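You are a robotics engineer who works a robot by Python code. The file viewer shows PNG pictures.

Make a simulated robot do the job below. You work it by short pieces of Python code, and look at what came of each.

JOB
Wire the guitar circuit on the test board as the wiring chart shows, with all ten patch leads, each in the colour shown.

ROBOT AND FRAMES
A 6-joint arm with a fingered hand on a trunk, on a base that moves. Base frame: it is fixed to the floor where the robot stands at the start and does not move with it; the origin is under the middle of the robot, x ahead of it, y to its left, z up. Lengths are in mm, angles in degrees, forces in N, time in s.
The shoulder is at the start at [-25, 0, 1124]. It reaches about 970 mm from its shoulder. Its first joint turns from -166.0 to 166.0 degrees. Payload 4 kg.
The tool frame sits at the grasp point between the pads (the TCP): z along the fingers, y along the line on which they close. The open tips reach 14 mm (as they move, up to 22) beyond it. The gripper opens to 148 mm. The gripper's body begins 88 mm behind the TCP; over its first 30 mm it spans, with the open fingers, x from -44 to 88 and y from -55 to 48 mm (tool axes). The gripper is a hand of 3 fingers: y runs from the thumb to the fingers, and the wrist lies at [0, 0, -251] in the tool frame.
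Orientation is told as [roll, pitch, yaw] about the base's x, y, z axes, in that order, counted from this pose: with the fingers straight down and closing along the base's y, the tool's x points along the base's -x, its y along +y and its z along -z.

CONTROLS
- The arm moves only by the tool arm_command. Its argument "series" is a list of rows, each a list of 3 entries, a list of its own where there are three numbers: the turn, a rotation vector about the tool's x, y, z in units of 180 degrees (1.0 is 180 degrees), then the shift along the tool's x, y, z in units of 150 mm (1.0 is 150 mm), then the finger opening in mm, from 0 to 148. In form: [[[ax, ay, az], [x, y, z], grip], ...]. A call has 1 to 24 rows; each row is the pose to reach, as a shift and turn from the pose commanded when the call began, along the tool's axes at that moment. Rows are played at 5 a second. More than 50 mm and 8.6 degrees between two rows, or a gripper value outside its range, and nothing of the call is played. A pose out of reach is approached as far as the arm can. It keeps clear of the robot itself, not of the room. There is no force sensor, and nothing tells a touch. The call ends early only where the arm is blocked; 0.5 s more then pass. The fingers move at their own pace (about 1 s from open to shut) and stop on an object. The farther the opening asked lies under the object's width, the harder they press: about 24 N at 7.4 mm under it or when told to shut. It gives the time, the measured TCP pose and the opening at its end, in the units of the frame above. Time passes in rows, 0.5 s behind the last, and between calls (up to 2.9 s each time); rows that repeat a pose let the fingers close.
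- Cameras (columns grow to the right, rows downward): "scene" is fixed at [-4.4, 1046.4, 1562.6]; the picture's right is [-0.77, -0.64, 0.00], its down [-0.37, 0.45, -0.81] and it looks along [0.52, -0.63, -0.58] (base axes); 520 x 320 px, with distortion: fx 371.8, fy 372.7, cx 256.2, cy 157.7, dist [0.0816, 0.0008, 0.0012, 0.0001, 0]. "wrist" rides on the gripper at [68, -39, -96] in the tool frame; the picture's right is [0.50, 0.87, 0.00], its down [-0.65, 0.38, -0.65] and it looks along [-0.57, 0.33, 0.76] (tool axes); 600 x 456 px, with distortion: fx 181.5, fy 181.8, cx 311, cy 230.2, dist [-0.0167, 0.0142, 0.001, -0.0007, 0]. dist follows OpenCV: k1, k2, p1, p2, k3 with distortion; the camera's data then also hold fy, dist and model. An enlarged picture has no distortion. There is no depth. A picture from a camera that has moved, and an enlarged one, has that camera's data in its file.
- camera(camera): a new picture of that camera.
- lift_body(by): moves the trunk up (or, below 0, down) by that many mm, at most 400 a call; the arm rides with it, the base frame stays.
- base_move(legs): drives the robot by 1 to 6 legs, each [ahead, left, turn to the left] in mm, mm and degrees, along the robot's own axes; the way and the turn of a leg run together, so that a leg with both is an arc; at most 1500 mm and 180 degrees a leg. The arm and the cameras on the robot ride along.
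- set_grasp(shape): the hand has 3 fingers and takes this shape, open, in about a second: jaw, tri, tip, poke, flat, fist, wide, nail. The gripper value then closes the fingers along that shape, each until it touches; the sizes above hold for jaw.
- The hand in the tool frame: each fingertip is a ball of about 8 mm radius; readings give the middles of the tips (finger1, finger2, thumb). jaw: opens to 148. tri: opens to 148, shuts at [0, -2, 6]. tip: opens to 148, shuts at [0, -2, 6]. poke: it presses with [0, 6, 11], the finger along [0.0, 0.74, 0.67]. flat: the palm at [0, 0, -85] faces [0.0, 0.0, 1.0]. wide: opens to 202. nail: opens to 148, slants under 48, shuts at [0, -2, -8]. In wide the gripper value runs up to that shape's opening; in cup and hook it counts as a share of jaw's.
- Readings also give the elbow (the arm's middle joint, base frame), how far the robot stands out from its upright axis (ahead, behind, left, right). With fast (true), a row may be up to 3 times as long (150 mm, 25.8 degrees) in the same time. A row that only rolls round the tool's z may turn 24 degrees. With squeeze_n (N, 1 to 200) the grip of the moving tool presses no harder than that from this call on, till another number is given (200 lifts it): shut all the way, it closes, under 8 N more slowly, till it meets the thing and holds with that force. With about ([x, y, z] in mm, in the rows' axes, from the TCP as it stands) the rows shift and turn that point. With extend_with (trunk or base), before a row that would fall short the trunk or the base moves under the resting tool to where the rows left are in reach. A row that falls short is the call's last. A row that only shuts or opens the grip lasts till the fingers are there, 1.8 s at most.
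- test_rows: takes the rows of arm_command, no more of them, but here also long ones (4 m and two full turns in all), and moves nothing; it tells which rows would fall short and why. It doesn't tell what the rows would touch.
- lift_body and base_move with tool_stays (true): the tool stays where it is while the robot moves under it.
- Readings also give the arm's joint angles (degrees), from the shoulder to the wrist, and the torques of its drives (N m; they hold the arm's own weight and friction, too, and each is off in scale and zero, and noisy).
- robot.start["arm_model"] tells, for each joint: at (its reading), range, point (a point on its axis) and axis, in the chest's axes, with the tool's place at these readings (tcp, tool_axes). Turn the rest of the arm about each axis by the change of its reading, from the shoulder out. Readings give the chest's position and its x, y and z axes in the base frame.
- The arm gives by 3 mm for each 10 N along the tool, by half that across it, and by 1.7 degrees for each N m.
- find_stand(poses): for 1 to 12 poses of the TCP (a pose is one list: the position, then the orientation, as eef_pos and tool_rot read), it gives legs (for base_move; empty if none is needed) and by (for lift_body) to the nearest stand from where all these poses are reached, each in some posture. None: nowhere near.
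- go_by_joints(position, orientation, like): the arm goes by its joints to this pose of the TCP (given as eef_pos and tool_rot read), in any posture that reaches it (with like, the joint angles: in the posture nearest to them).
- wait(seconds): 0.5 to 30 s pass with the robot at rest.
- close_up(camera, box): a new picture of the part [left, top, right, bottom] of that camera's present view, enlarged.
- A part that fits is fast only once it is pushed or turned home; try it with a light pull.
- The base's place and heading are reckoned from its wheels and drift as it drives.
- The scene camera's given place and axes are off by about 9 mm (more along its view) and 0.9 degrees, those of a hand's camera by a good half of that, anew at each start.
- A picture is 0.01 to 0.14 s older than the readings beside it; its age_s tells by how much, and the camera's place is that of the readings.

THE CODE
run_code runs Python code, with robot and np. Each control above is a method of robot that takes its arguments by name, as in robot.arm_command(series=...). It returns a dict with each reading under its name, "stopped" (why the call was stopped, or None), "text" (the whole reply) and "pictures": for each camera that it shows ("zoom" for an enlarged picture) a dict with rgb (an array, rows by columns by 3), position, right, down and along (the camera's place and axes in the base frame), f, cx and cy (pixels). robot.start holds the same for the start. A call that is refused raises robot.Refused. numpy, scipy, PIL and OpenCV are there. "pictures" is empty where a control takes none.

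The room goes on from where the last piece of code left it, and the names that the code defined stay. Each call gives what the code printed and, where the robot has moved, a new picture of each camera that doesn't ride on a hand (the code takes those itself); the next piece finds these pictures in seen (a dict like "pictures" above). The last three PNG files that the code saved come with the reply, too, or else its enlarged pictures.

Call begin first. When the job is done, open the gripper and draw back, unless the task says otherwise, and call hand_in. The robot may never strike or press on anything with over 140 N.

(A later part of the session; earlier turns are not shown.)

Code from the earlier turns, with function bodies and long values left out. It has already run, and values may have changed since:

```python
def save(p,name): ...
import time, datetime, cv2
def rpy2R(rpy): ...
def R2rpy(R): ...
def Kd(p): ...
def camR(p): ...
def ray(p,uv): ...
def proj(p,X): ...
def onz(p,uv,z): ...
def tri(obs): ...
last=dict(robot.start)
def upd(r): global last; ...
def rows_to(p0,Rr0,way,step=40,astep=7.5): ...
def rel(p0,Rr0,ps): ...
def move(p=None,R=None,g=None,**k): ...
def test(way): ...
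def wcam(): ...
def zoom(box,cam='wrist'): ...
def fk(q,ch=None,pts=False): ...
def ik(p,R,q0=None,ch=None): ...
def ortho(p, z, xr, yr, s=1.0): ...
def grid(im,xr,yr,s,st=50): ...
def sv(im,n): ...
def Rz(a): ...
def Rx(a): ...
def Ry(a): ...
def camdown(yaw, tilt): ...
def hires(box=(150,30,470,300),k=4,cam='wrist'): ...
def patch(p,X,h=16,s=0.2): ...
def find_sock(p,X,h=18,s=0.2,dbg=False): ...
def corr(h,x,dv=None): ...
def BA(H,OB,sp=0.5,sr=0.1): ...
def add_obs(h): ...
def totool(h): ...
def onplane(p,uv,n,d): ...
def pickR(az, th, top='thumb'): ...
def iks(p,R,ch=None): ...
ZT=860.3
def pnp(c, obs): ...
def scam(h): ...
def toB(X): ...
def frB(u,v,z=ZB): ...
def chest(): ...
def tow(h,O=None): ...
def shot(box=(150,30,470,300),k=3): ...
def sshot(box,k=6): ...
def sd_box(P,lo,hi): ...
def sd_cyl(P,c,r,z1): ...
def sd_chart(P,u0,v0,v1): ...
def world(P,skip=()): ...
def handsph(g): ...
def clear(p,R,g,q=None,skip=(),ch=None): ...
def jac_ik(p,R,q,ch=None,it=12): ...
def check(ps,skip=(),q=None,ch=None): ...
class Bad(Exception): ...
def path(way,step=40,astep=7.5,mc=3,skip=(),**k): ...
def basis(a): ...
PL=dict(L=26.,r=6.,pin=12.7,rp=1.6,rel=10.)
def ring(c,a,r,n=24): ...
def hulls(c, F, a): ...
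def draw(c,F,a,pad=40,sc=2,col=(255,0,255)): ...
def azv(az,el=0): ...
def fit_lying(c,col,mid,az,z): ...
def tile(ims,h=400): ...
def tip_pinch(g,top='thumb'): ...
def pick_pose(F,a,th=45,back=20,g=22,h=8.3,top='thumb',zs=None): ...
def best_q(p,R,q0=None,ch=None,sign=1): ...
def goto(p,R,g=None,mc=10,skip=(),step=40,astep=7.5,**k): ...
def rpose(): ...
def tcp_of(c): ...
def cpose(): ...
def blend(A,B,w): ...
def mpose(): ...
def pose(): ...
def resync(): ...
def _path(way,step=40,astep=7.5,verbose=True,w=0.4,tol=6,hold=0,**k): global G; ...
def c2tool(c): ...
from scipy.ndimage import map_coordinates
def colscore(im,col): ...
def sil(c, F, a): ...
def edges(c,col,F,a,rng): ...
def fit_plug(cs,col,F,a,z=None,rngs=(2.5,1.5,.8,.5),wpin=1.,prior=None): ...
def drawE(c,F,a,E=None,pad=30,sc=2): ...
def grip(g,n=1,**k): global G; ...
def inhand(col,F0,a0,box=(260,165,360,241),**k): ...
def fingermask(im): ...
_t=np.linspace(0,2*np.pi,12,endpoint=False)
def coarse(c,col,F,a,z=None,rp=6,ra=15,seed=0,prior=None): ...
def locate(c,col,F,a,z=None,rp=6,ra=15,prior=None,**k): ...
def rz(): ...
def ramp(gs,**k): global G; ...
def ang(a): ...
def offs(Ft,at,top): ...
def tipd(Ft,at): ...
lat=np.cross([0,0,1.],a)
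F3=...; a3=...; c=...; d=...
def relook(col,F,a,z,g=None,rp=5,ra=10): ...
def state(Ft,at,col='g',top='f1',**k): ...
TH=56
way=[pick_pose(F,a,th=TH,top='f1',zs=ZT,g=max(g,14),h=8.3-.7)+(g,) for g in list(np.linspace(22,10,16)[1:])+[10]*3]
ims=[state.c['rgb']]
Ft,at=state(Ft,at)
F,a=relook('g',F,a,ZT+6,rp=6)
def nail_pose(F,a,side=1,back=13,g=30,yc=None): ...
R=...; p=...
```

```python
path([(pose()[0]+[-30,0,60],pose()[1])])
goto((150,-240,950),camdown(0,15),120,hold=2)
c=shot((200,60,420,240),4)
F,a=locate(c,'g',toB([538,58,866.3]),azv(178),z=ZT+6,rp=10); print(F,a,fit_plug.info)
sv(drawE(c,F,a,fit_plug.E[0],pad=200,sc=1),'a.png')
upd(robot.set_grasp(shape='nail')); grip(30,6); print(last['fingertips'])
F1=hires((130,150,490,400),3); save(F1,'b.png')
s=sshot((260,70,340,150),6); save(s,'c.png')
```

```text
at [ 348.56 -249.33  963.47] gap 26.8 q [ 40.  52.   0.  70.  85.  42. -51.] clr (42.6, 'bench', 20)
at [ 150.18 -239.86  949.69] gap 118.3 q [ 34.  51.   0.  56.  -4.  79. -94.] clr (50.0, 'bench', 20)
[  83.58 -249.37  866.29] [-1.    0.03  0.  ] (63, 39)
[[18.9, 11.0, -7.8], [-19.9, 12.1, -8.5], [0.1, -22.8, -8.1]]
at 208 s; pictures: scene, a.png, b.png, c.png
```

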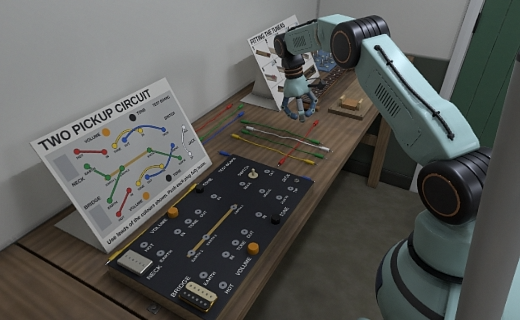

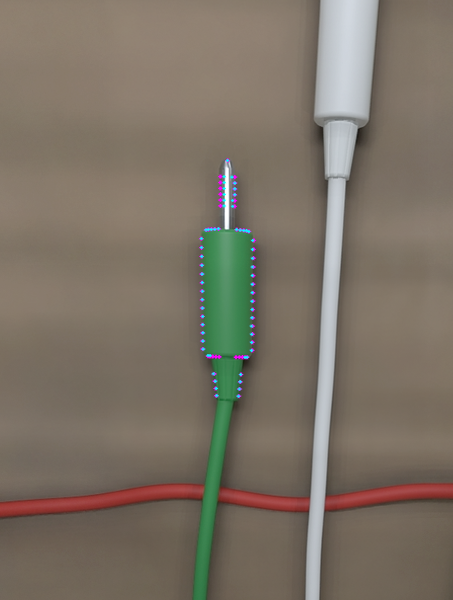

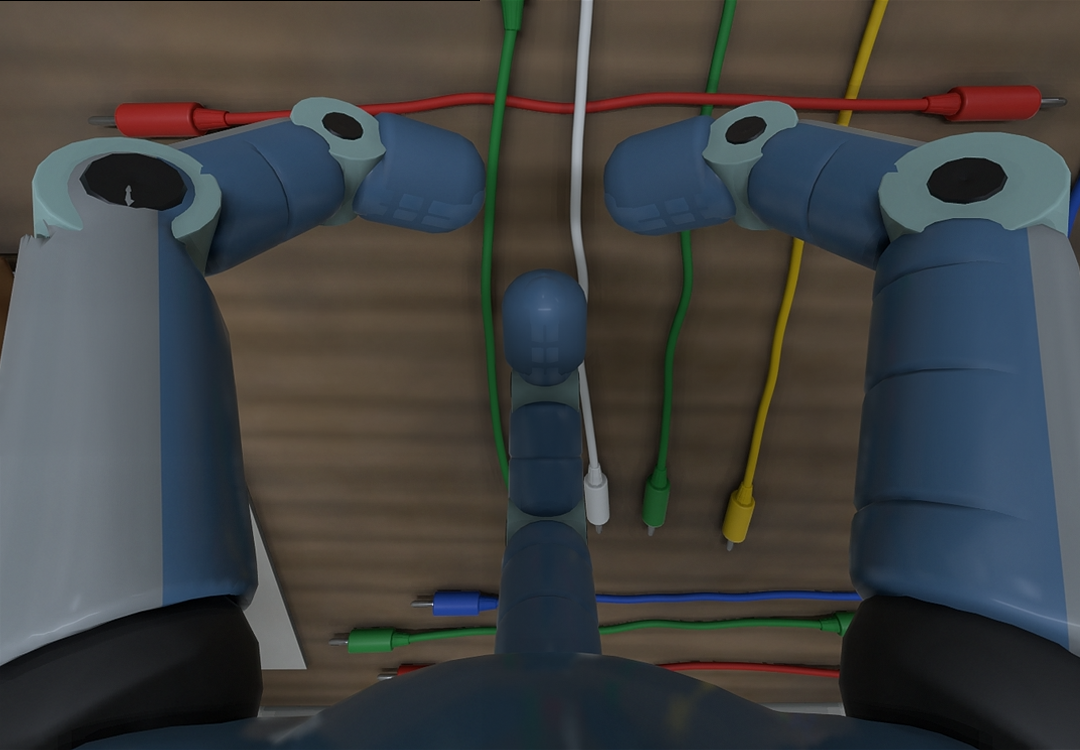

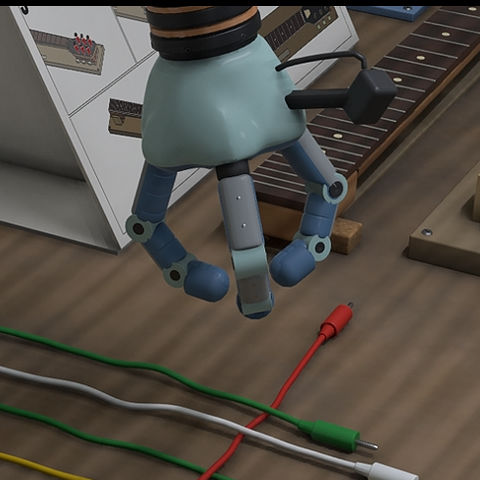

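```python
a[2]=0;a/=np.linalg.norm(a)
p,R=nail_pose(F,a,1,g=30,yc=-4.5)
goto(p+[0,0,40],R,30)
_path([(p+[0,0,8],R)],hold=1); print(last['joint torques'])
for dz in (4,2,0,-1.5):
    _path([(p+[0,0,dz],R)],w=0,hold=1); print(dz,cpose()[0]-p,last['joint torques'],*rz())
    if dz==4: t0_=last['joint torques'][1]
    if last['joint torques'][1]-t0_>1.5: break
c=shot((250,160,370,251),5); pp,RR=tcp_of(c); Ft,at=RR.T@(F-pp),RR.T@a; ims=[c['rgb']]
grip(0,1,squeeze_n=5); print(*rz(),last['fingertips'])
c=c2tool(shot((250,160,370,251),5)); Ft,at=locate(c,'g',Ft,at); print(Ft,at,fit_plug.info,tipd(Ft,at)); ims.append(c['rgb'])
_path([(p+[0,0,12],R)],w=0,step=8,hold=2);print(*rz(),last['fingertips'])
c=c2tool(shot((250,160,370,251),5)); Ft,at=locate(c,'g',Ft,at); print(Ft,at,fit_plug.info,tipd(Ft,at)); ims.append(c['rgb'])
sv(np.hstack(ims),'b.png')
```

```text
at [  96.88 -245.32  900.2 ] gap 29.4 q [  41.   41.    0.   85.    7.   48. -135.] clr (26.0, 'bench', 10)
[2.26, -22.67, -0.09, -6.01, -0.08, 0.02, -0.02]
4 [0.67 0.49 4.39] [2.79, -20.71, 0.24, -6.01, -0.19, 0.14, -0.01] r [21.9 23.3 22.8] z [-7.8 -8.5 -8.1] 29.2 211.6
2 [0.92 0.67 3.88] [2.24, -18.74, 0.22, -5.29, -0.2, -0.01, -0.01] r [22.7 23.3 22.8] z [-8.6 -8.5 -8.1] 29.7 212.1
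r [14.2 11.8 16.2] z [-10.2  -9.1  -7.7] 14.8 213.6 [[12.2, 7.3, -10.2], [-9.9, 6.5, -9.1], [0.2, -16.2, -7.7]]
[ 8.66 -2.34 -2.57] [ 0.99  0.16 -0.01] (38, 26) [11.7 13.5 13.4]
r [14.1 12.4 16.2] z [-9.7 -7.7 -7.7] 14.0 214.9 [[12.1, 7.2, -9.7], [-10.7, 6.2, -7.7], [0.2, -16.2, -7.7]]
Traceback (most recent call last):
  File "code43", line 14, in <module>
    c=c2tool(shot((250,160,370,251),5)); Ft,at=locate(c,'g',Ft,at); print(Ft,at,fit_plug.info,tipd(Ft,at)); ims.append(c['rgb'])
                                               ~~~~~~^^^^^^^^^^^^^
  File "code31", line 30, in locate
    F,a=coarse(c,col,F,a,z,rp,ra,prior=prior);F,a=fit_plug(c,col,F,a,z=z,rngs=(1.8,1.2,.8,.5),prior=prior,**k)
                                                  ~~~~~~~~^^^^^^^^^^^^^^^^^^^^^^^^^^^^^^^^^^^^^^^^^^^^^^^^^^^^
  File "code27", line 96, in fit_plug
    s=least_squares(f,np.zeros(5),loss='cauchy' if rng<2 else 'soft_l1');F,a=un(s.x)
  File "code27", line 90, in f
    wk=np.array([1,1,.6*wpin,.3,.7,1.5*wpin])[K[I]]
                                              ~^^^
IndexError: index 65 is out of bounds for axis 0 with size 63
at 215 s; pictures: scene, 431_zoom.png, 434_zoom.png, 437_zoom.png
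```

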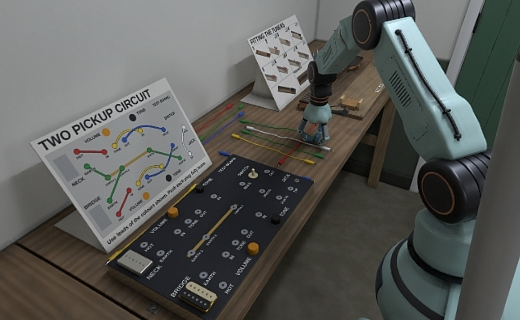

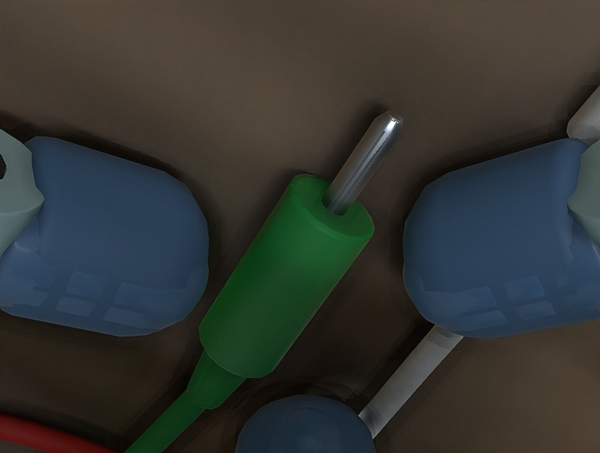

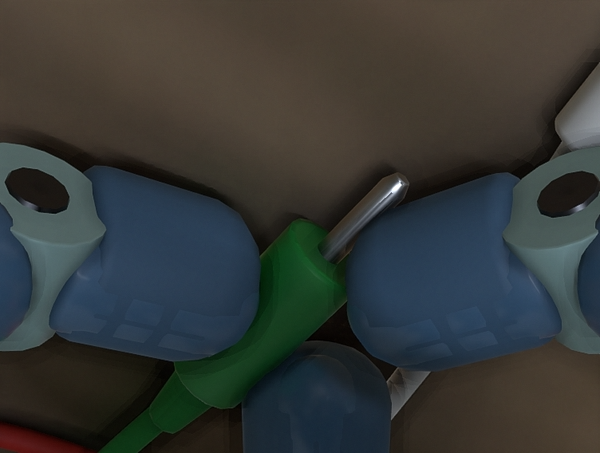

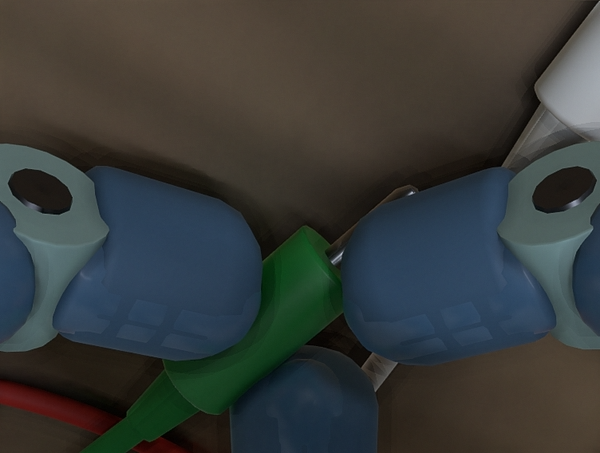

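```python
import inspect
def sil(c,F,a):
    v=c['position']-F; vp=v-(v@a)*a; d=max(np.linalg.norm(vp),7); e1=vp/np.linalg.norm(vp); e2=np.cross(a,e1); h=v@a
    P=[];Q=[];K=[]
    def side(s,r,k):
        for sg in (1,-1):
            n=e1*(r/d)+sg*e2*np.sqrt(1-(r/d)**2);X=F+a*s+n*r;P.append(X);Q.append(X+n*.1);K.append(k)
    for s in np.linspace(-PL['L']+1.5,-1.5,14): side(s,PL['r'],0)
    for s in np.linspace(-PL['L']-4,-PL['L']-PL['rel']+1,4): side(s,PL['r1']+(PL['r2']-PL['r1'])*(-s-PL['L'])/PL['rel'],3)
    for s in np.linspace(5,PL['pin']-3,6): side(s,PL['rp'],2)
    for s0,dr,k in ((0,1,1),(-PL['L'],-1,4)):
        far=(h-s0)*dr>0
        for t in np.radians([-62,-52,-42,-32,-22,22,32,42,52,62] if k==1 else [-68,-58,-48,48,58,68]):
            n=(-1 if far else 1)*e1*np.cos(t)+e2*np.sin(t)
            X=F+a*(s0-dr*PL['e'])+n*(PL['r']-PL['e']);w_=X-c['position'];tg=np.array([a[1]*n[2]-a[2]*n[1],a[2]*n[0]-a[0]*n[2],a[0]*n[1]-a[1]*n[0]])
            nn=np.array([tg[1]*w_[2]-tg[2]*w_[1],tg[2]*w_[0]-tg[0]*w_[2],tg[0]*w_[1]-tg[1]*w_[0]]);nn/=np.linalg.norm(nn)
            if nn@a*dr<0: nn=-nn
            X=X+nn*PL['e'];P.append(X);Q.append(X+nn*.1);K.append(k)
    X=F+a*(PL['pin']-PL['rt']);w_=(X-c['position']);w_/=np.linalg.norm(w_);nn=a-(a@w_)*w_;nn/=np.linalg.norm(nn)
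    P.append(X+nn*PL['rt']);Q.append(X+nn*(PL['rt']+.1));K.append(5)
    P=np.array(P);u=proj(c,P);n=proj(c,np.array(Q))-u;n/=np.linalg.norm(n,axis=1)[:,None]
    return P,u,n,np.array(K)
upd(robot.wait(seconds=3)); print(*rz())
c=c2tool(shot((250,160,370,251),5)); Ft,at=locate(c,'g',Ft,at); print(Ft,at,fit_plug.info,tipd(Ft,at)); sv(drawE(c,Ft,at,fit_plug.E[0]),'a.png')
for th in (30,40,50):
    for top in ('thumb','f1'):
        print(th,top,best_q(np.array([-75,-245,850.]),pickR(180,th,top)))
print(best_q(np.array([-75,-245,870.]),R))
```

```text
r [14.1 12.4 16.2] z [-9.7 -7.7 -7.7] 14.0 218.0
[6.99 0.56 1.22] [0.85 0.4  0.34] (39, 27) [13.4 13.1 13. ]
30 thumb [ 43.76  45.77   0.    93.11 -18.51  58.49 -32.95]
30 f1 [  43.76   45.78    0.     93.1   -18.52   58.49 -152.95]
40 thumb [ 41.04  51.13   0.    85.88 -22.75  69.47 -29.25]
40 f1 [  41.04   51.13    0.     85.88  -22.76   69.46 -149.25]
50 thumb [ 38.82  57.12   0.    78.28 -26.25  80.39 -27.22]
50 f1 [  38.82   57.13    0.     78.26  -26.25   80.4  -147.23]
[  55.25   32.9     0.    111.52   12.1    31.74 -155.01]
at 218 s; pictures: scene, a.png
```

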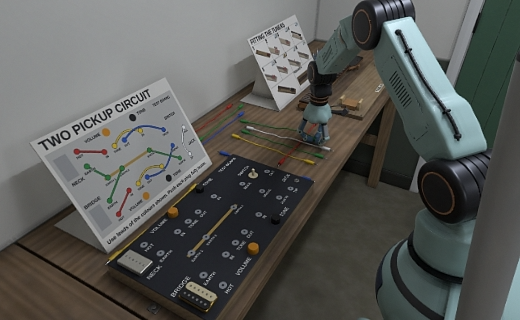

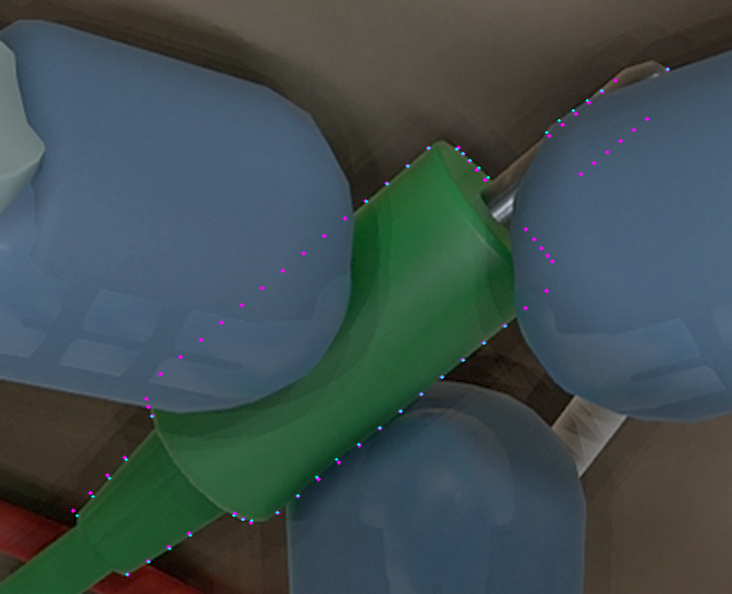

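```python
ims=[]
for dz in (17,22,27,33):
    _path([(p+[0,0,dz],R)],w=0,step=2.5,hold=2)
    c=c2tool(shot((255,160,365,244),5.4)); Ft,at=locate(c,'g',Ft,at); ims.append(c['rgb'])
    print(dz,Ft,at,ang(at),fit_plug.info,tipd(Ft,at),*rz(),'tip z',(pose()[0]+R@(Ft+13.5*at))[2]-ZT)
    if last['finger_gap']<4: break
sv(np.hstack(ims),'a.png')
```

```text
17 [7.15 0.23 0.64] [0.92 0.31 0.24] 76.1 (34, 22) [12.7 12.3 14.1] r [14.1 12.4 15.3] z [-9.7 -7.7 -9. ] 14.0 218.9 tip z 13.105797092584567
22 [7.14 0.44 0.05] [0.92 0.33 0.21] 77.7 (33, 22) [12.  12.2 14. ] r [14.1 12.4 15.3] z [-9.7 -7.7 -9. ] 13.9 219.8 tip z 19.062529700287655
27 [6.89 0.58 0.45] [0.92 0.32 0.21] 78.1 (32, 21) [12.3 12.1 14.5] r [14.1 12.4 15.3] z [-9.7 -7.7 -9. ] 13.9 220.7 tip z 23.761920567572247
33 [6.76 0.31 0.86] [0.94 0.29 0.2 ] 78.4 (34, 26) [12.8 12.  14.9] r [14.1 12.4 15.3] z [-9.7 -7.7 -9. ] 13.8 221.9 tip z 29.411287840673594
at 222 s; pictures: scene
```

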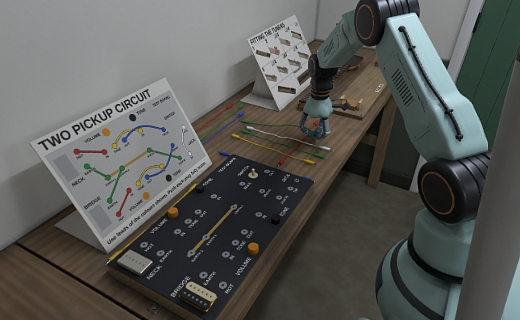

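```python
UE=-19.5
tgt=np.array([UE-30-10-18,-250,ZT+15])
path([(tgt,R)],step=12)
path([(tgt+[2,0,-19],R)],step=5,hold=1,mc=0)
c=c2tool(shot((255,160,365,244),5.4)); Ft,at=locate(c,'g',Ft,at); print(Ft,at,*rz())
ramp(np.linspace(14,36,8)); pp,RR=pose(); F,a=pp+RR@Ft,RR@at
path([(pp+[0,0,35],R)],step=10,hold=2)
upd(robot.set_grasp(shape='jaw')); G=148
c=shot((200,80,420,260),4); F,a=locate(c,'g',F,a,rp=8,ra=20); print(F,a,fit_plug.info)
sv(drawE(c,F,a,fit_plug.E[0],pad=250,sc=1),'a.png')
s=sshot((270,100,370,200),5); save(s,'b.png')
```

```text
at [ -77.62 -250.04  875.13] gap 14.0 q [  56.   33.    0.  111.   12.   32. -155.] clr (6.4, 'bench', 10)
at [ -75.28 -249.93  856.49] gap 14.0 q [  55.   35.    0.  111.   12.   30. -155.] clr (24.3, 'bench', 14)
[ 7.11 -0.05 -0.08] [0.95 0.28 0.17] r [14.1 12.4 15.3] z [-9.7 -7.7 -9. ] 14.0 226.5
at [ -75.16 -250.27  891.56] gap 35.5 q [  56.   31.    0.  111.   12.   34. -155.] clr (16.2, 'bench', 13)
[ -65.33 -273.61  851.73] [-0.93 -0.08  0.36] (18, 15)
at 232 s; pictures: scene, a.png, b.png
```

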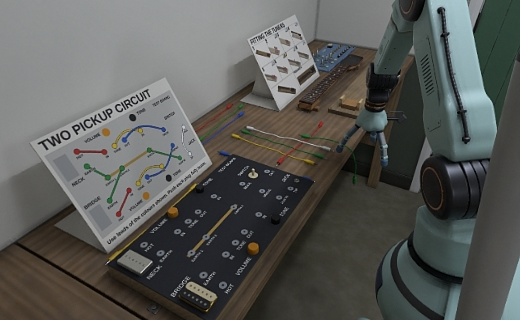

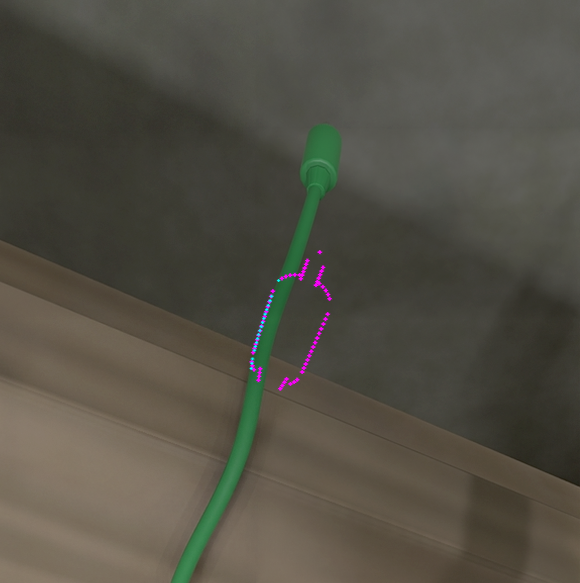

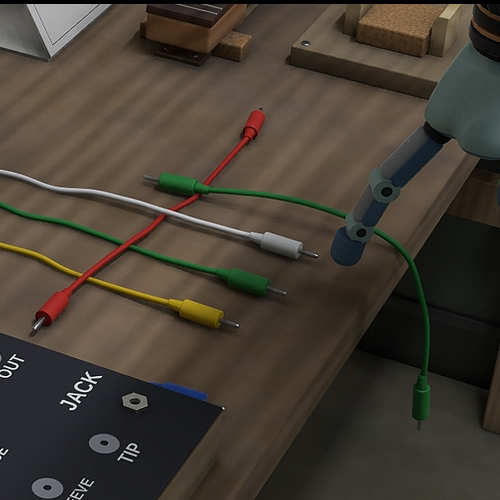

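```python
path([(pose()[0]+[0,0,70],R)])
goto((190,-250,950),camdown(0,12),130,hold=2)
c=shot((190,30,430,270),4)
xr,yr=(-40,260),(-400,-130)
sv(grid(ortho(c,866,xr,yr,.3),xr,yr,.3,20),'a.png')
s=sshot((270,100,370,200),5); save(s,'b.png')
```

```text
at [ -75.59 -250.25  961.1 ] gap 148.1 q [  57.   23.    0.  109.   10.   44. -154.] clr (40.7, 'bench', 10)
at [ 190.06 -250.42  949.82] gap 128.3 q [ 34.  59.   0.  40.  -3.  85. -94.] clr (60.7, 'bench', 10)
at 236 s; pictures: scene, a.png, b.png
```

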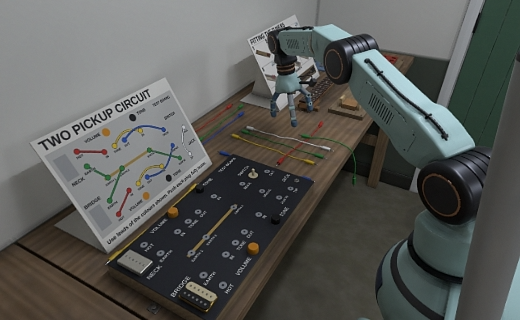

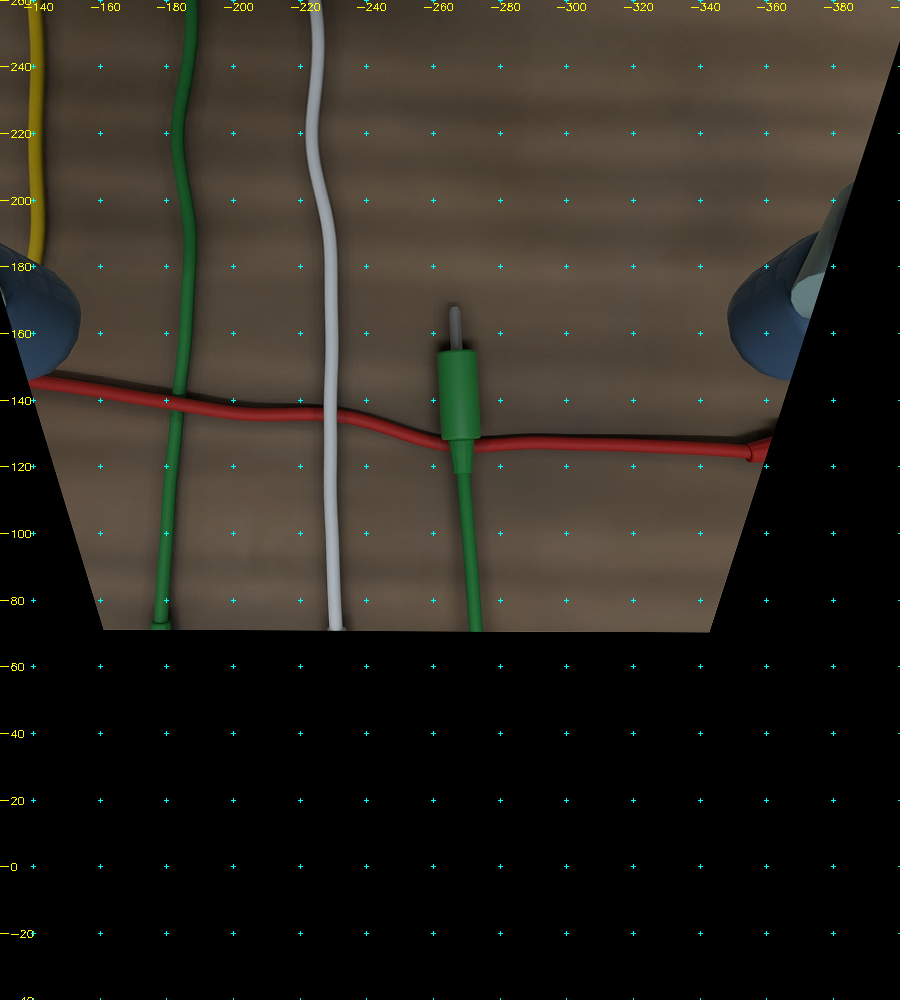

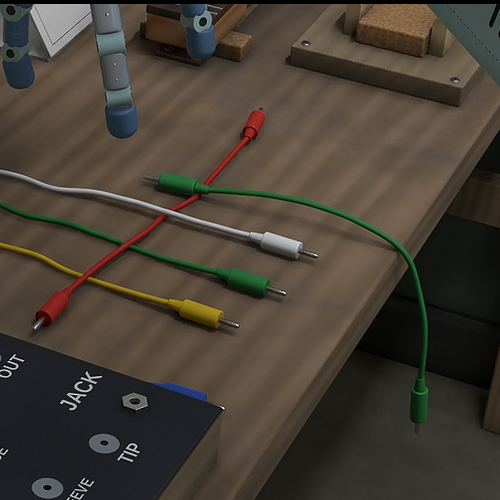

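```python
from scipy.interpolate import splprep,splev,CubicSpline
from scipy.ndimage import distance_transform_edt,gaussian_filter
def ridge(c,col):
    m=colscore(cv2.GaussianBlur(c['rgb'],(0,0),.7),col)>0
    return gaussian_filter(distance_transform_edt(m)-distance_transform_edt(~m),.8),fingermask(c['rgb'])&~m
def trace(cs,col,P0,d0,n=40,st=5,cone=22):
    # follow a cable in 3D from P0 along d0 with several cameras (beam search)
    Ms=[ridge(c,col) for c in cs];rng=np.random.default_rng(0)
    def cost(X):
        t=0
        for c,(m,fm) in zip(cs,Ms):
            u=proj(c,X);ppm=c['f']/((X-c['position'])@c['along'])
            ins=(u[:,0]>2)&(u[:,1]>2)&(u[:,0]<m.shape[1]-3)&(u[:,1]<m.shape[0]-3)
            v=2.0-map_coordinates(m,[u[:,1],u[:,0]],order=1,mode='nearest')/ppm
            occ=map_coordinates(fm.astype('f4'),[u[:,1],u[:,0]],order=0,mode='nearest')>.5
            v=np.clip(v,0,5)**2; t=t+np.where(ins&~(occ&(v>4)),v,3)
        return t
    B=[(0,[np.array(P0,float)],np.array(d0,float))]
    for i in range(n):
        C=[]
        for s,pts,d in B:
            D=d+rng.normal(size=(60,3))*np.radians(cone)/3;D/=np.linalg.norm(D,axis=1)[:,None]
            X=pts[-1]+D*st;cc=s+cost(X)+((np.degrees(np.arccos(np.clip(D@d,-1,1))))/7)**2
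            C+=[(cc[j],pts+[X[j]],D[j]) for j in np.argsort(cc)[:6]]
        C.sort(key=lambda x:x[0]);B=C[:40]
    return np.array(B[0][1])
def overlay(c,P,col=(255,0,255)):
    im=c['rgb'].copy()
    for u in proj(c,P): cv2.circle(im,tuple((u*16).astype(int)),24,col,-1,cv2.LINE_AA,4)
    return im
goto((100,-250,960),camdown(0,12),130,hold=2)
c=shot((220,30,400,275),4); s=sshot((280,110,370,195),6)
F,a=locate(c,'g',np.array([155,-267,867.]),azv(2),rp=3,ra=8); F,a=fit_plug([c,s],'g',F,a,rngs=(2,1.5,1)); print(F,a,fit_plug.info)
CB=trace([c,s],'g',F-36*a,-a,n=50); print(CB[::3])
sv(tile([overlay(c,CB),overlay(s,CB)],700),'a.png')
```

```text
at [  99.67 -249.93  959.83] gap 128.3 q [ 39.  42.   0.  71.  -3.  70. -99.] clr (62.3, 'bench', 10)
[ 157.5  -265.38  860.65] [ 1.    0.05 -0.01] (70, 60)
[[ 121.55 -267.26  860.96]
 [ 106.61 -268.57  860.8 ]
 [  91.71 -270.14  860.14]
 [  76.82 -271.66  859.17]
 [  61.86 -272.54  858.55]
 [  46.92 -273.52  857.76]
 [  32.01 -274.46  856.34]
 [  17.1  -275.13  854.86]
 [   2.19 -275.37  853.26]
 [ -12.71 -274.89  851.63]
 [ -27.62 -273.99  850.42]
 [ -40.51 -268.49  845.95]
 [ -51.62 -260.37  840.  ]
 [ -62.93 -252.09  834.65]
 [ -74.17 -243.8   829.18]
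 [ -85.59 -235.63  823.91]
 [ -97.04 -227.67  818.39]]
at 237 s; pictures: scene, a.png
```

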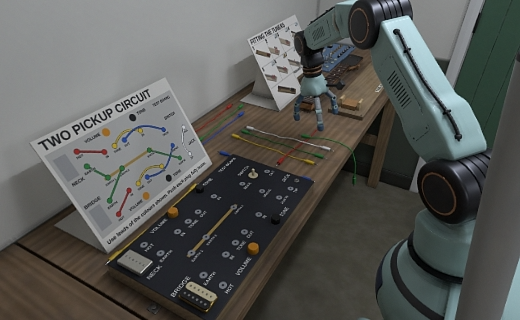

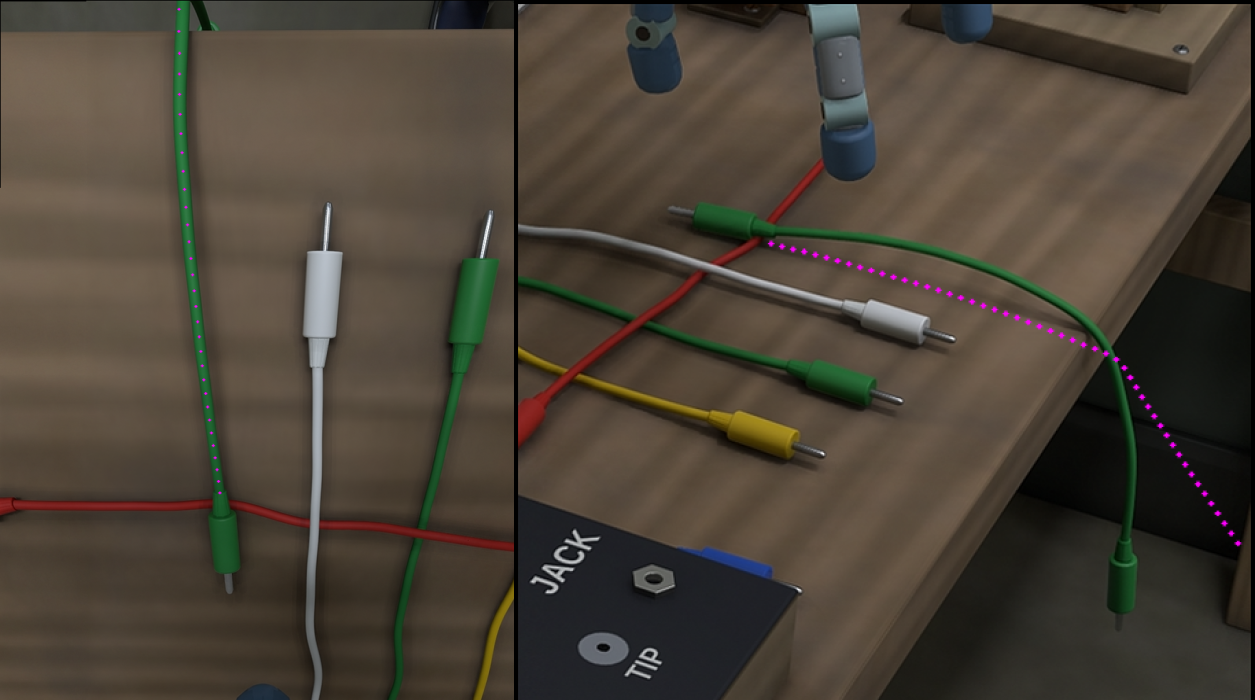

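```python
def coarse(cs,col,F,a,z=None,rp=6,ra=15,seed=0,prior=None):
    cs=cs if isinstance(cs,list) else [cs];D=[]
    for c in cs:
        dep=(F-a*13-c['position'])@c['along'];ppm=c['f']/dep;sc=min(1,4/ppm)
        uv=proj(c,F-a*13)[0];h=(30+3*rp)*ppm*1.3;lo=np.maximum(uv-h,0).astype(int);hi=np.maximum((uv+h).astype(int),lo+5)
        im=cv2.resize(c['rgb'][lo[1]:hi[1],lo[0]:hi[0]],None,fx=sc,fy=sc,interpolation=cv2.INTER_AREA)
        pl=colscore(im,col)>0; m=np.where(pl,1,np.where(fingermask(im),-.08,-1)).astype('f4')
        D.append((c,camR(c),lo,sc,ppm,m,np.zeros(m.shape,'u1')))
    e1,e2=basis(a);rng=np.random.default_rng(seed)
    if z is not None: e1=np.cross([0,0,1.],a);e1/=np.linalg.norm(e1);e2=e1*0
    M0=F-a*13;cs_,sn_=np.cos(_t)[:,None],np.sin(_t)[:,None]
    def un(x):
        b=a+e1*x[3]+e2*x[4];b/=np.linalg.norm(b);M=M0+x[:3]
        if z is not None: M=np.array([M[0],M[1],z]);b[2]=0;b/=np.linalg.norm(b)
        return M+b*13,b
    g1,g2=basis(a)
    def score(x):
        Fx,b=un(x);f1=g1-(g1@b)*b;f1/=np.linalg.norm(f1);f2=g2-(g2@b)*b-(g2@f1)*f1;f2/=np.linalg.norm(f2);rg=cs_*f1+sn_*f2;t=0
        Ps=(np.vstack([Fx+6.1*rg,Fx-b*26+6.1*rg]),np.vstack([Fx-b*26+3.7*rg,Fx-b*36+2.7*rg]))
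        for c,Rc,lo,sc,ppm,m,buf in D:
            buf[:]=0
            for P in Ps:
                X=(P-c['position'])@Rc;u=((X[:,:2]/X[:,2:]*c['f']+[c['cx'],c['cy']])-lo+.5)*sc-.5
                cv2.fillConvexPoly(buf,cv2.convexHull((u*16).astype('i4')),1,8,4)
            t+=cv2.sumElems(cv2.multiply(m,buf,dtype=cv2.CV_32F))[0]/(ppm*sc)**2
        return t-(0 if prior is None else np.sum(np.square(prior(Fx,b))))
    mu=np.zeros(5);sd=np.r_[[rp]*3,[np.radians(ra)]*2];C=np.diag(sd**2)
    for it in range(14):
        X=rng.multivariate_normal(mu,C,240 if it<3 else 80);s=np.array([score(x) for x in X])-.5*((X/sd)**2).sum(1)
        E=X[np.argsort(-s)[:16]];Dd=E-mu;mu=E.mean(0);C=.35*C+.65*(np.cov(E.T)+.3*Dd.T@Dd/len(Dd))
    coarse.s=score(mu);return un(mu)
F,a=locate([c,s],'g',np.array([155,-267,867.]),azv(2),rp=3,ra=8); print(F,a,fit_plug.info)
CB=trace([c,s],'g',F-36*a,-a,n=50); print(CB[::3])
sv(tile([overlay(c,CB),overlay(s,CB)],700),'a.png')
```

```text
[ 154.53 -265.06  865.99] [ 1.    0.05 -0.04] (130, 87)
[[ 118.61 -266.91  867.37]
 [ 104.09 -268.02  870.77]
 [  89.55 -268.52  874.39]
 [  74.72 -269.32  876.44]
 [  59.81 -270.61  877.42]
 [  44.84 -271.47  877.27]
 [  29.97 -272.56  875.71]
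 [  15.14 -273.3   873.56]
 [   0.49 -273.29  870.39]
 [ -13.79 -272.57  865.87]
 [ -26.97 -270.47  859.15]
 [ -36.99 -265.19  849.46]
 [ -43.68 -257.85  838.23]
 [ -49.87 -250.68  826.6 ]
 [ -55.11 -243.43  814.57]
 [ -58.37 -234.82  802.73]
 [ -60.77 -226.24  790.67]]
at 237 s; pictures: a.png
```

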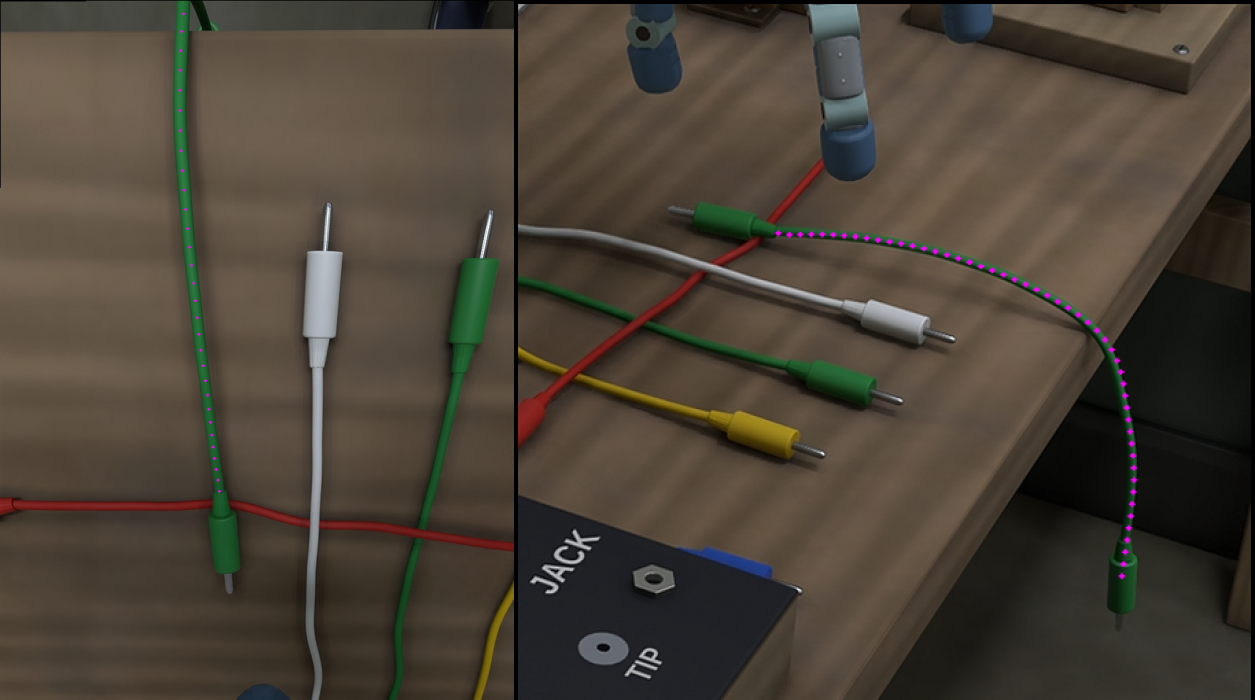

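```python
i=np.argmin(np.abs(CB[:,0]-72)); Pc=CB[i]; d=CB[i-2]-CB[i+2]; az=np.degrees(np.arctan2(d[1],d[0])); print(Pc,az)
def cage_pose(Pc,az,th,g,zt,top):
    R=pickR(az,th,top); return np.array([Pc[0],Pc[1],zt])-R@tip_pinch(g,top),R
for top in ('thumb','f1'):
    p,R=cage_pose(Pc,az,42,18,ZT+9.5,top); print(top,best_q(p,R),best_q(p,R,sign=-1),clear(p,R,18)[:2])
```

```text
[  69.76 -269.82  876.78] 4.856666156753151
thumb [ 58.97  42.16   0.   106.05  84.9   43.68  42.4 ] [  58.97   42.15    0.    106.05  -95.09  -43.67 -137.61] [(1.5, 'bench', 0), (84.6, 'neckjig', 35)]
f1 [ 58.97  42.15   0.   106.06  84.91  43.68 -77.61] [ 58.96  42.15   0.   106.06 -95.07 -43.69 102.37] [(1.5, 'bench', 10), (103.6, 'neckjig', 16)]
at 237 s; pictures: none, as the robot has not moved
```

```python
top='f1'
p,R=cage_pose(Pc,az,42,18,ZT+9.8,top)
goto(p+[0,0,60],R,18,hold=2)
path([(p+[0,0,22],R)],step=15,hold=1,w=.6)
c=shot((250,150,370,241),5); ims=[overlay(c,CB)]
path([(p,R)],step=6,hold=1,mc=0,w=0); print(last['joint torques'])
c=shot((250,150,370,241),5); ims.append(overlay(c,CB))
sv(np.hstack(ims),'a.png')
s=sshot((280,110,370,195),6); save(s,'b.png')
```

```text
at [  72.37 -269.66  940.47] gap 16.5 q [ 60.  35.   0. 107.  78.  45. -68.] clr (61.8, 'bench', 20)
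at [  71.76 -268.64  901.6 ] gap 16.5 q [ 59.  39.   0. 107.  83.  44. -75.] clr (23.8, 'bench', 20)
at [  72.05 -269.62  880.25] gap 16.5 q [ 59.  42.   0. 106.  85.  44. -78.] clr (1.8, 'bench', 20)
[2.78, -20.05, -0.04, -4.74, 0.37, 0.57, -0.05]
at 244 s; pictures: scene, a.png, b.png
```

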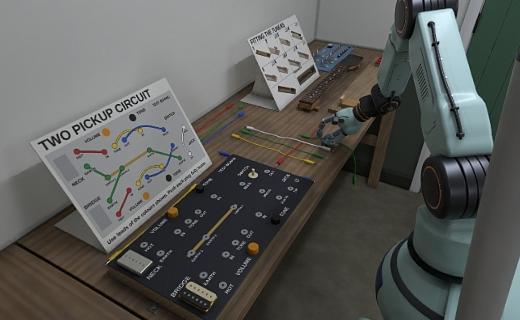

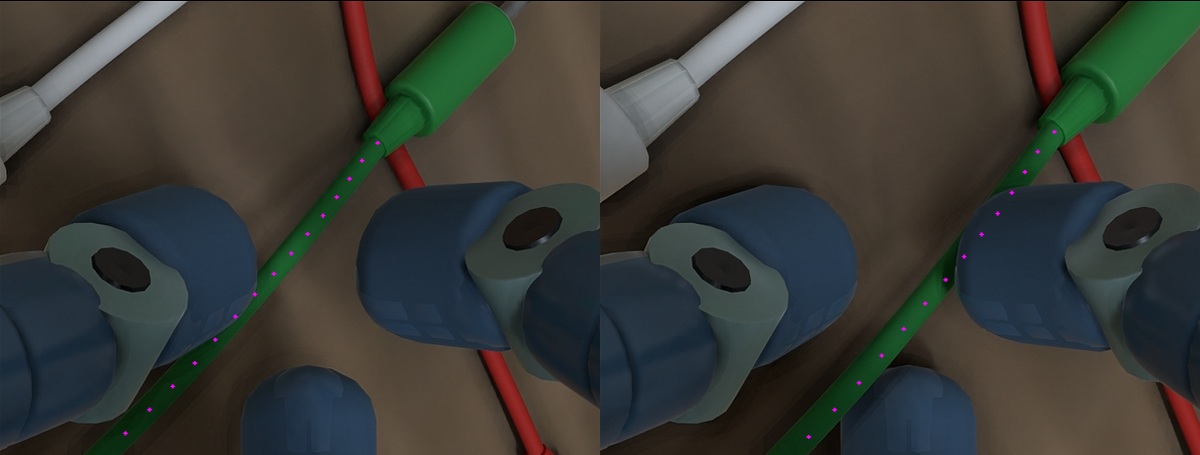

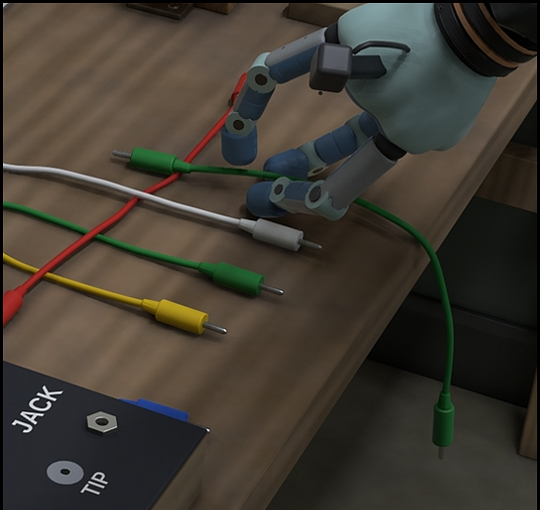

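```python
way=[cage_pose(Pc,az,42+6*min(1,i/5),g,ZT+9.3,top)+(g,) for i,g in enumerate(list(np.linspace(18,5,14)[1:])+[5]*3)]
_path(way,w=0); print(*rz(),last['fingertips'],last['joint torques'])
c=shot((250,150,370,241),5); ims=[c['rgb']]
p,R=way[-1][:2]
s=sshot((280,110,370,195),6); 
sv(tile(ims+[s['rgb']],500),'a.png')
```

```text
r [ 7.9  8.  10.3] z [4.8 5.3 4.5] 5.1 248.4 [[7.1, 3.4, 4.8], [-7.0, 3.9, 5.3], [-0.3, -10.3, 4.5]] [2.66, -20.71, -0.26, -5.01, 0.31, 0.72, 0.03]
at 249 s; pictures: scene, a.png
```

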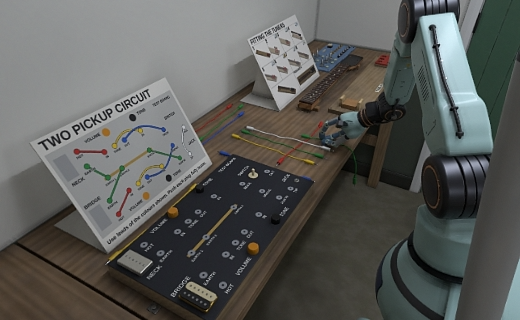

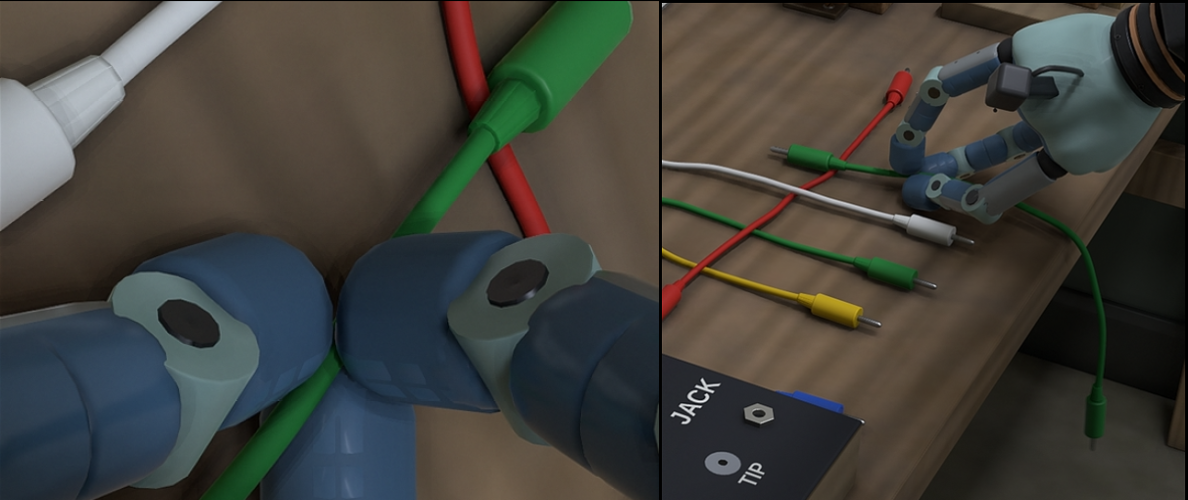

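```python
_path([(p+[10,0,10],R)],w=0,step=4,hold=2); print(*rz(),last['fingertips'])
c=shot((250,130,390,236),4.2); ims=[c['rgb']]
s=sshot((280,110,370,195),6); 
sv(tile(ims+[s['rgb']],500),'a.png')
```

```text
r [ 9.8  7.8 11.1] z [5.9 5.3 5.5] 3.8 250.3 [[8.9, 4.2, 5.9], [-7.0, 3.5, 5.3], [0.5, -11.1, 5.5]]
at 251 s; pictures: scene, a.png
```

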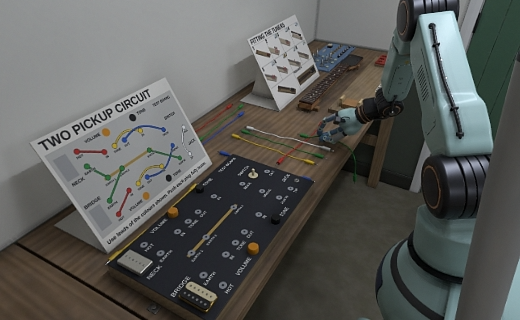

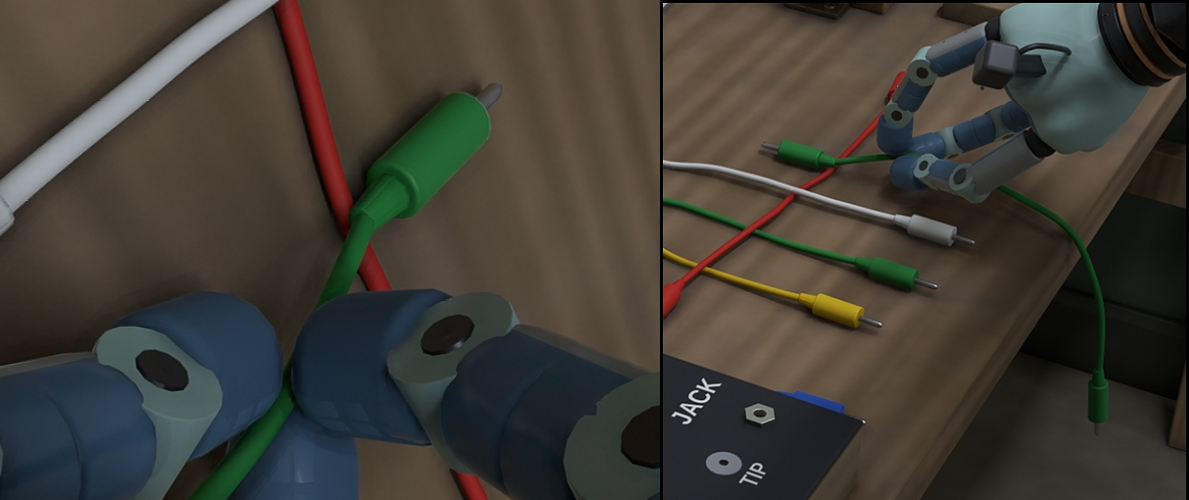

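```python
R2=pickR(az,25,top)
path([(p+[40,0,45],R),(p+[120,-10,100],R2)],step=12,astep=3,hold=3)
print(*rz())
c=shot((230,90,410,250),3.3); ims=[c['rgb']]
s=sshot((250,60,380,190),5); 
sv(tile(ims+[s['rgb']],600),'a.png')
```

```text
at [ 189.24 -280.16  977.89] gap 3.8 q [ 46.  39.   0.  78.  36.  46. -14.] clr (20.0, 'bench', 10)
r [ 9.8  9.3 11.1] z [5.9 6.  5.5] 3.8 253.8
at 255 s; pictures: scene, a.png
```

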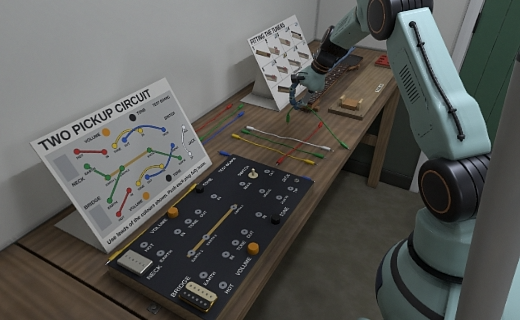

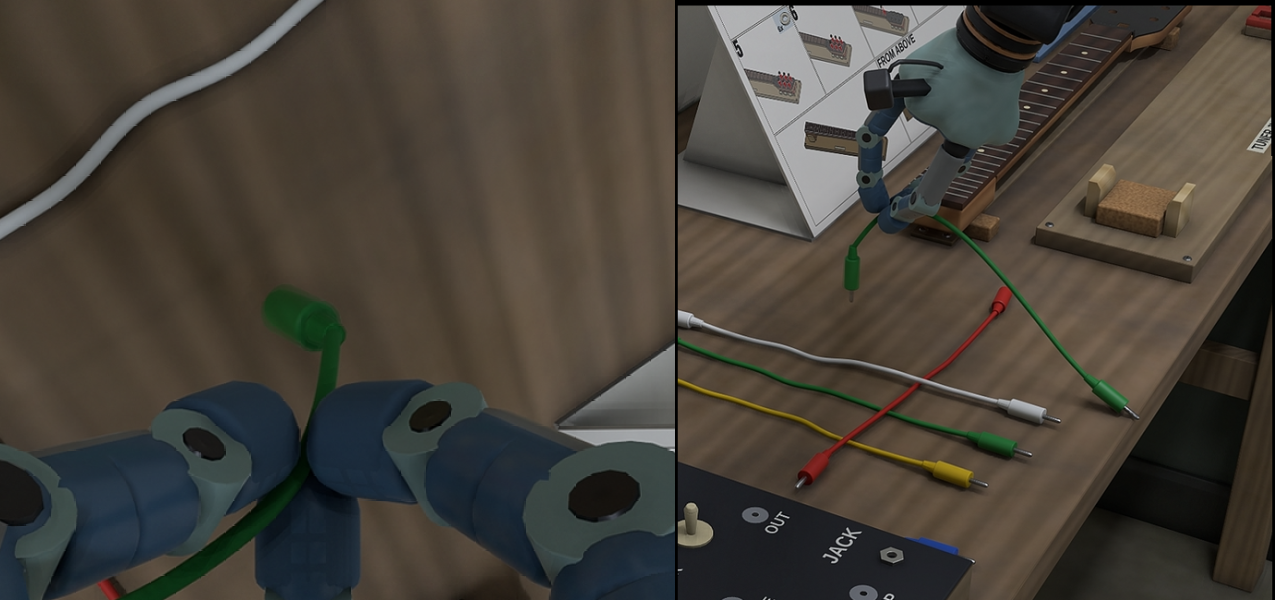

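```python
ims=[]
for i in range(4):
    s=sshot((265,95,365,165),6); ims.append(s['rgb']); upd(robot.wait(seconds=1.3))
c=shot((260,130,360,206),6)
sv(np.vstack([np.hstack(ims[:2]),np.hstack(ims[2:])]),'a.png'); save(c,'b.png')
```

```text
at 262 s; pictures: scene, a.png, b.png
```

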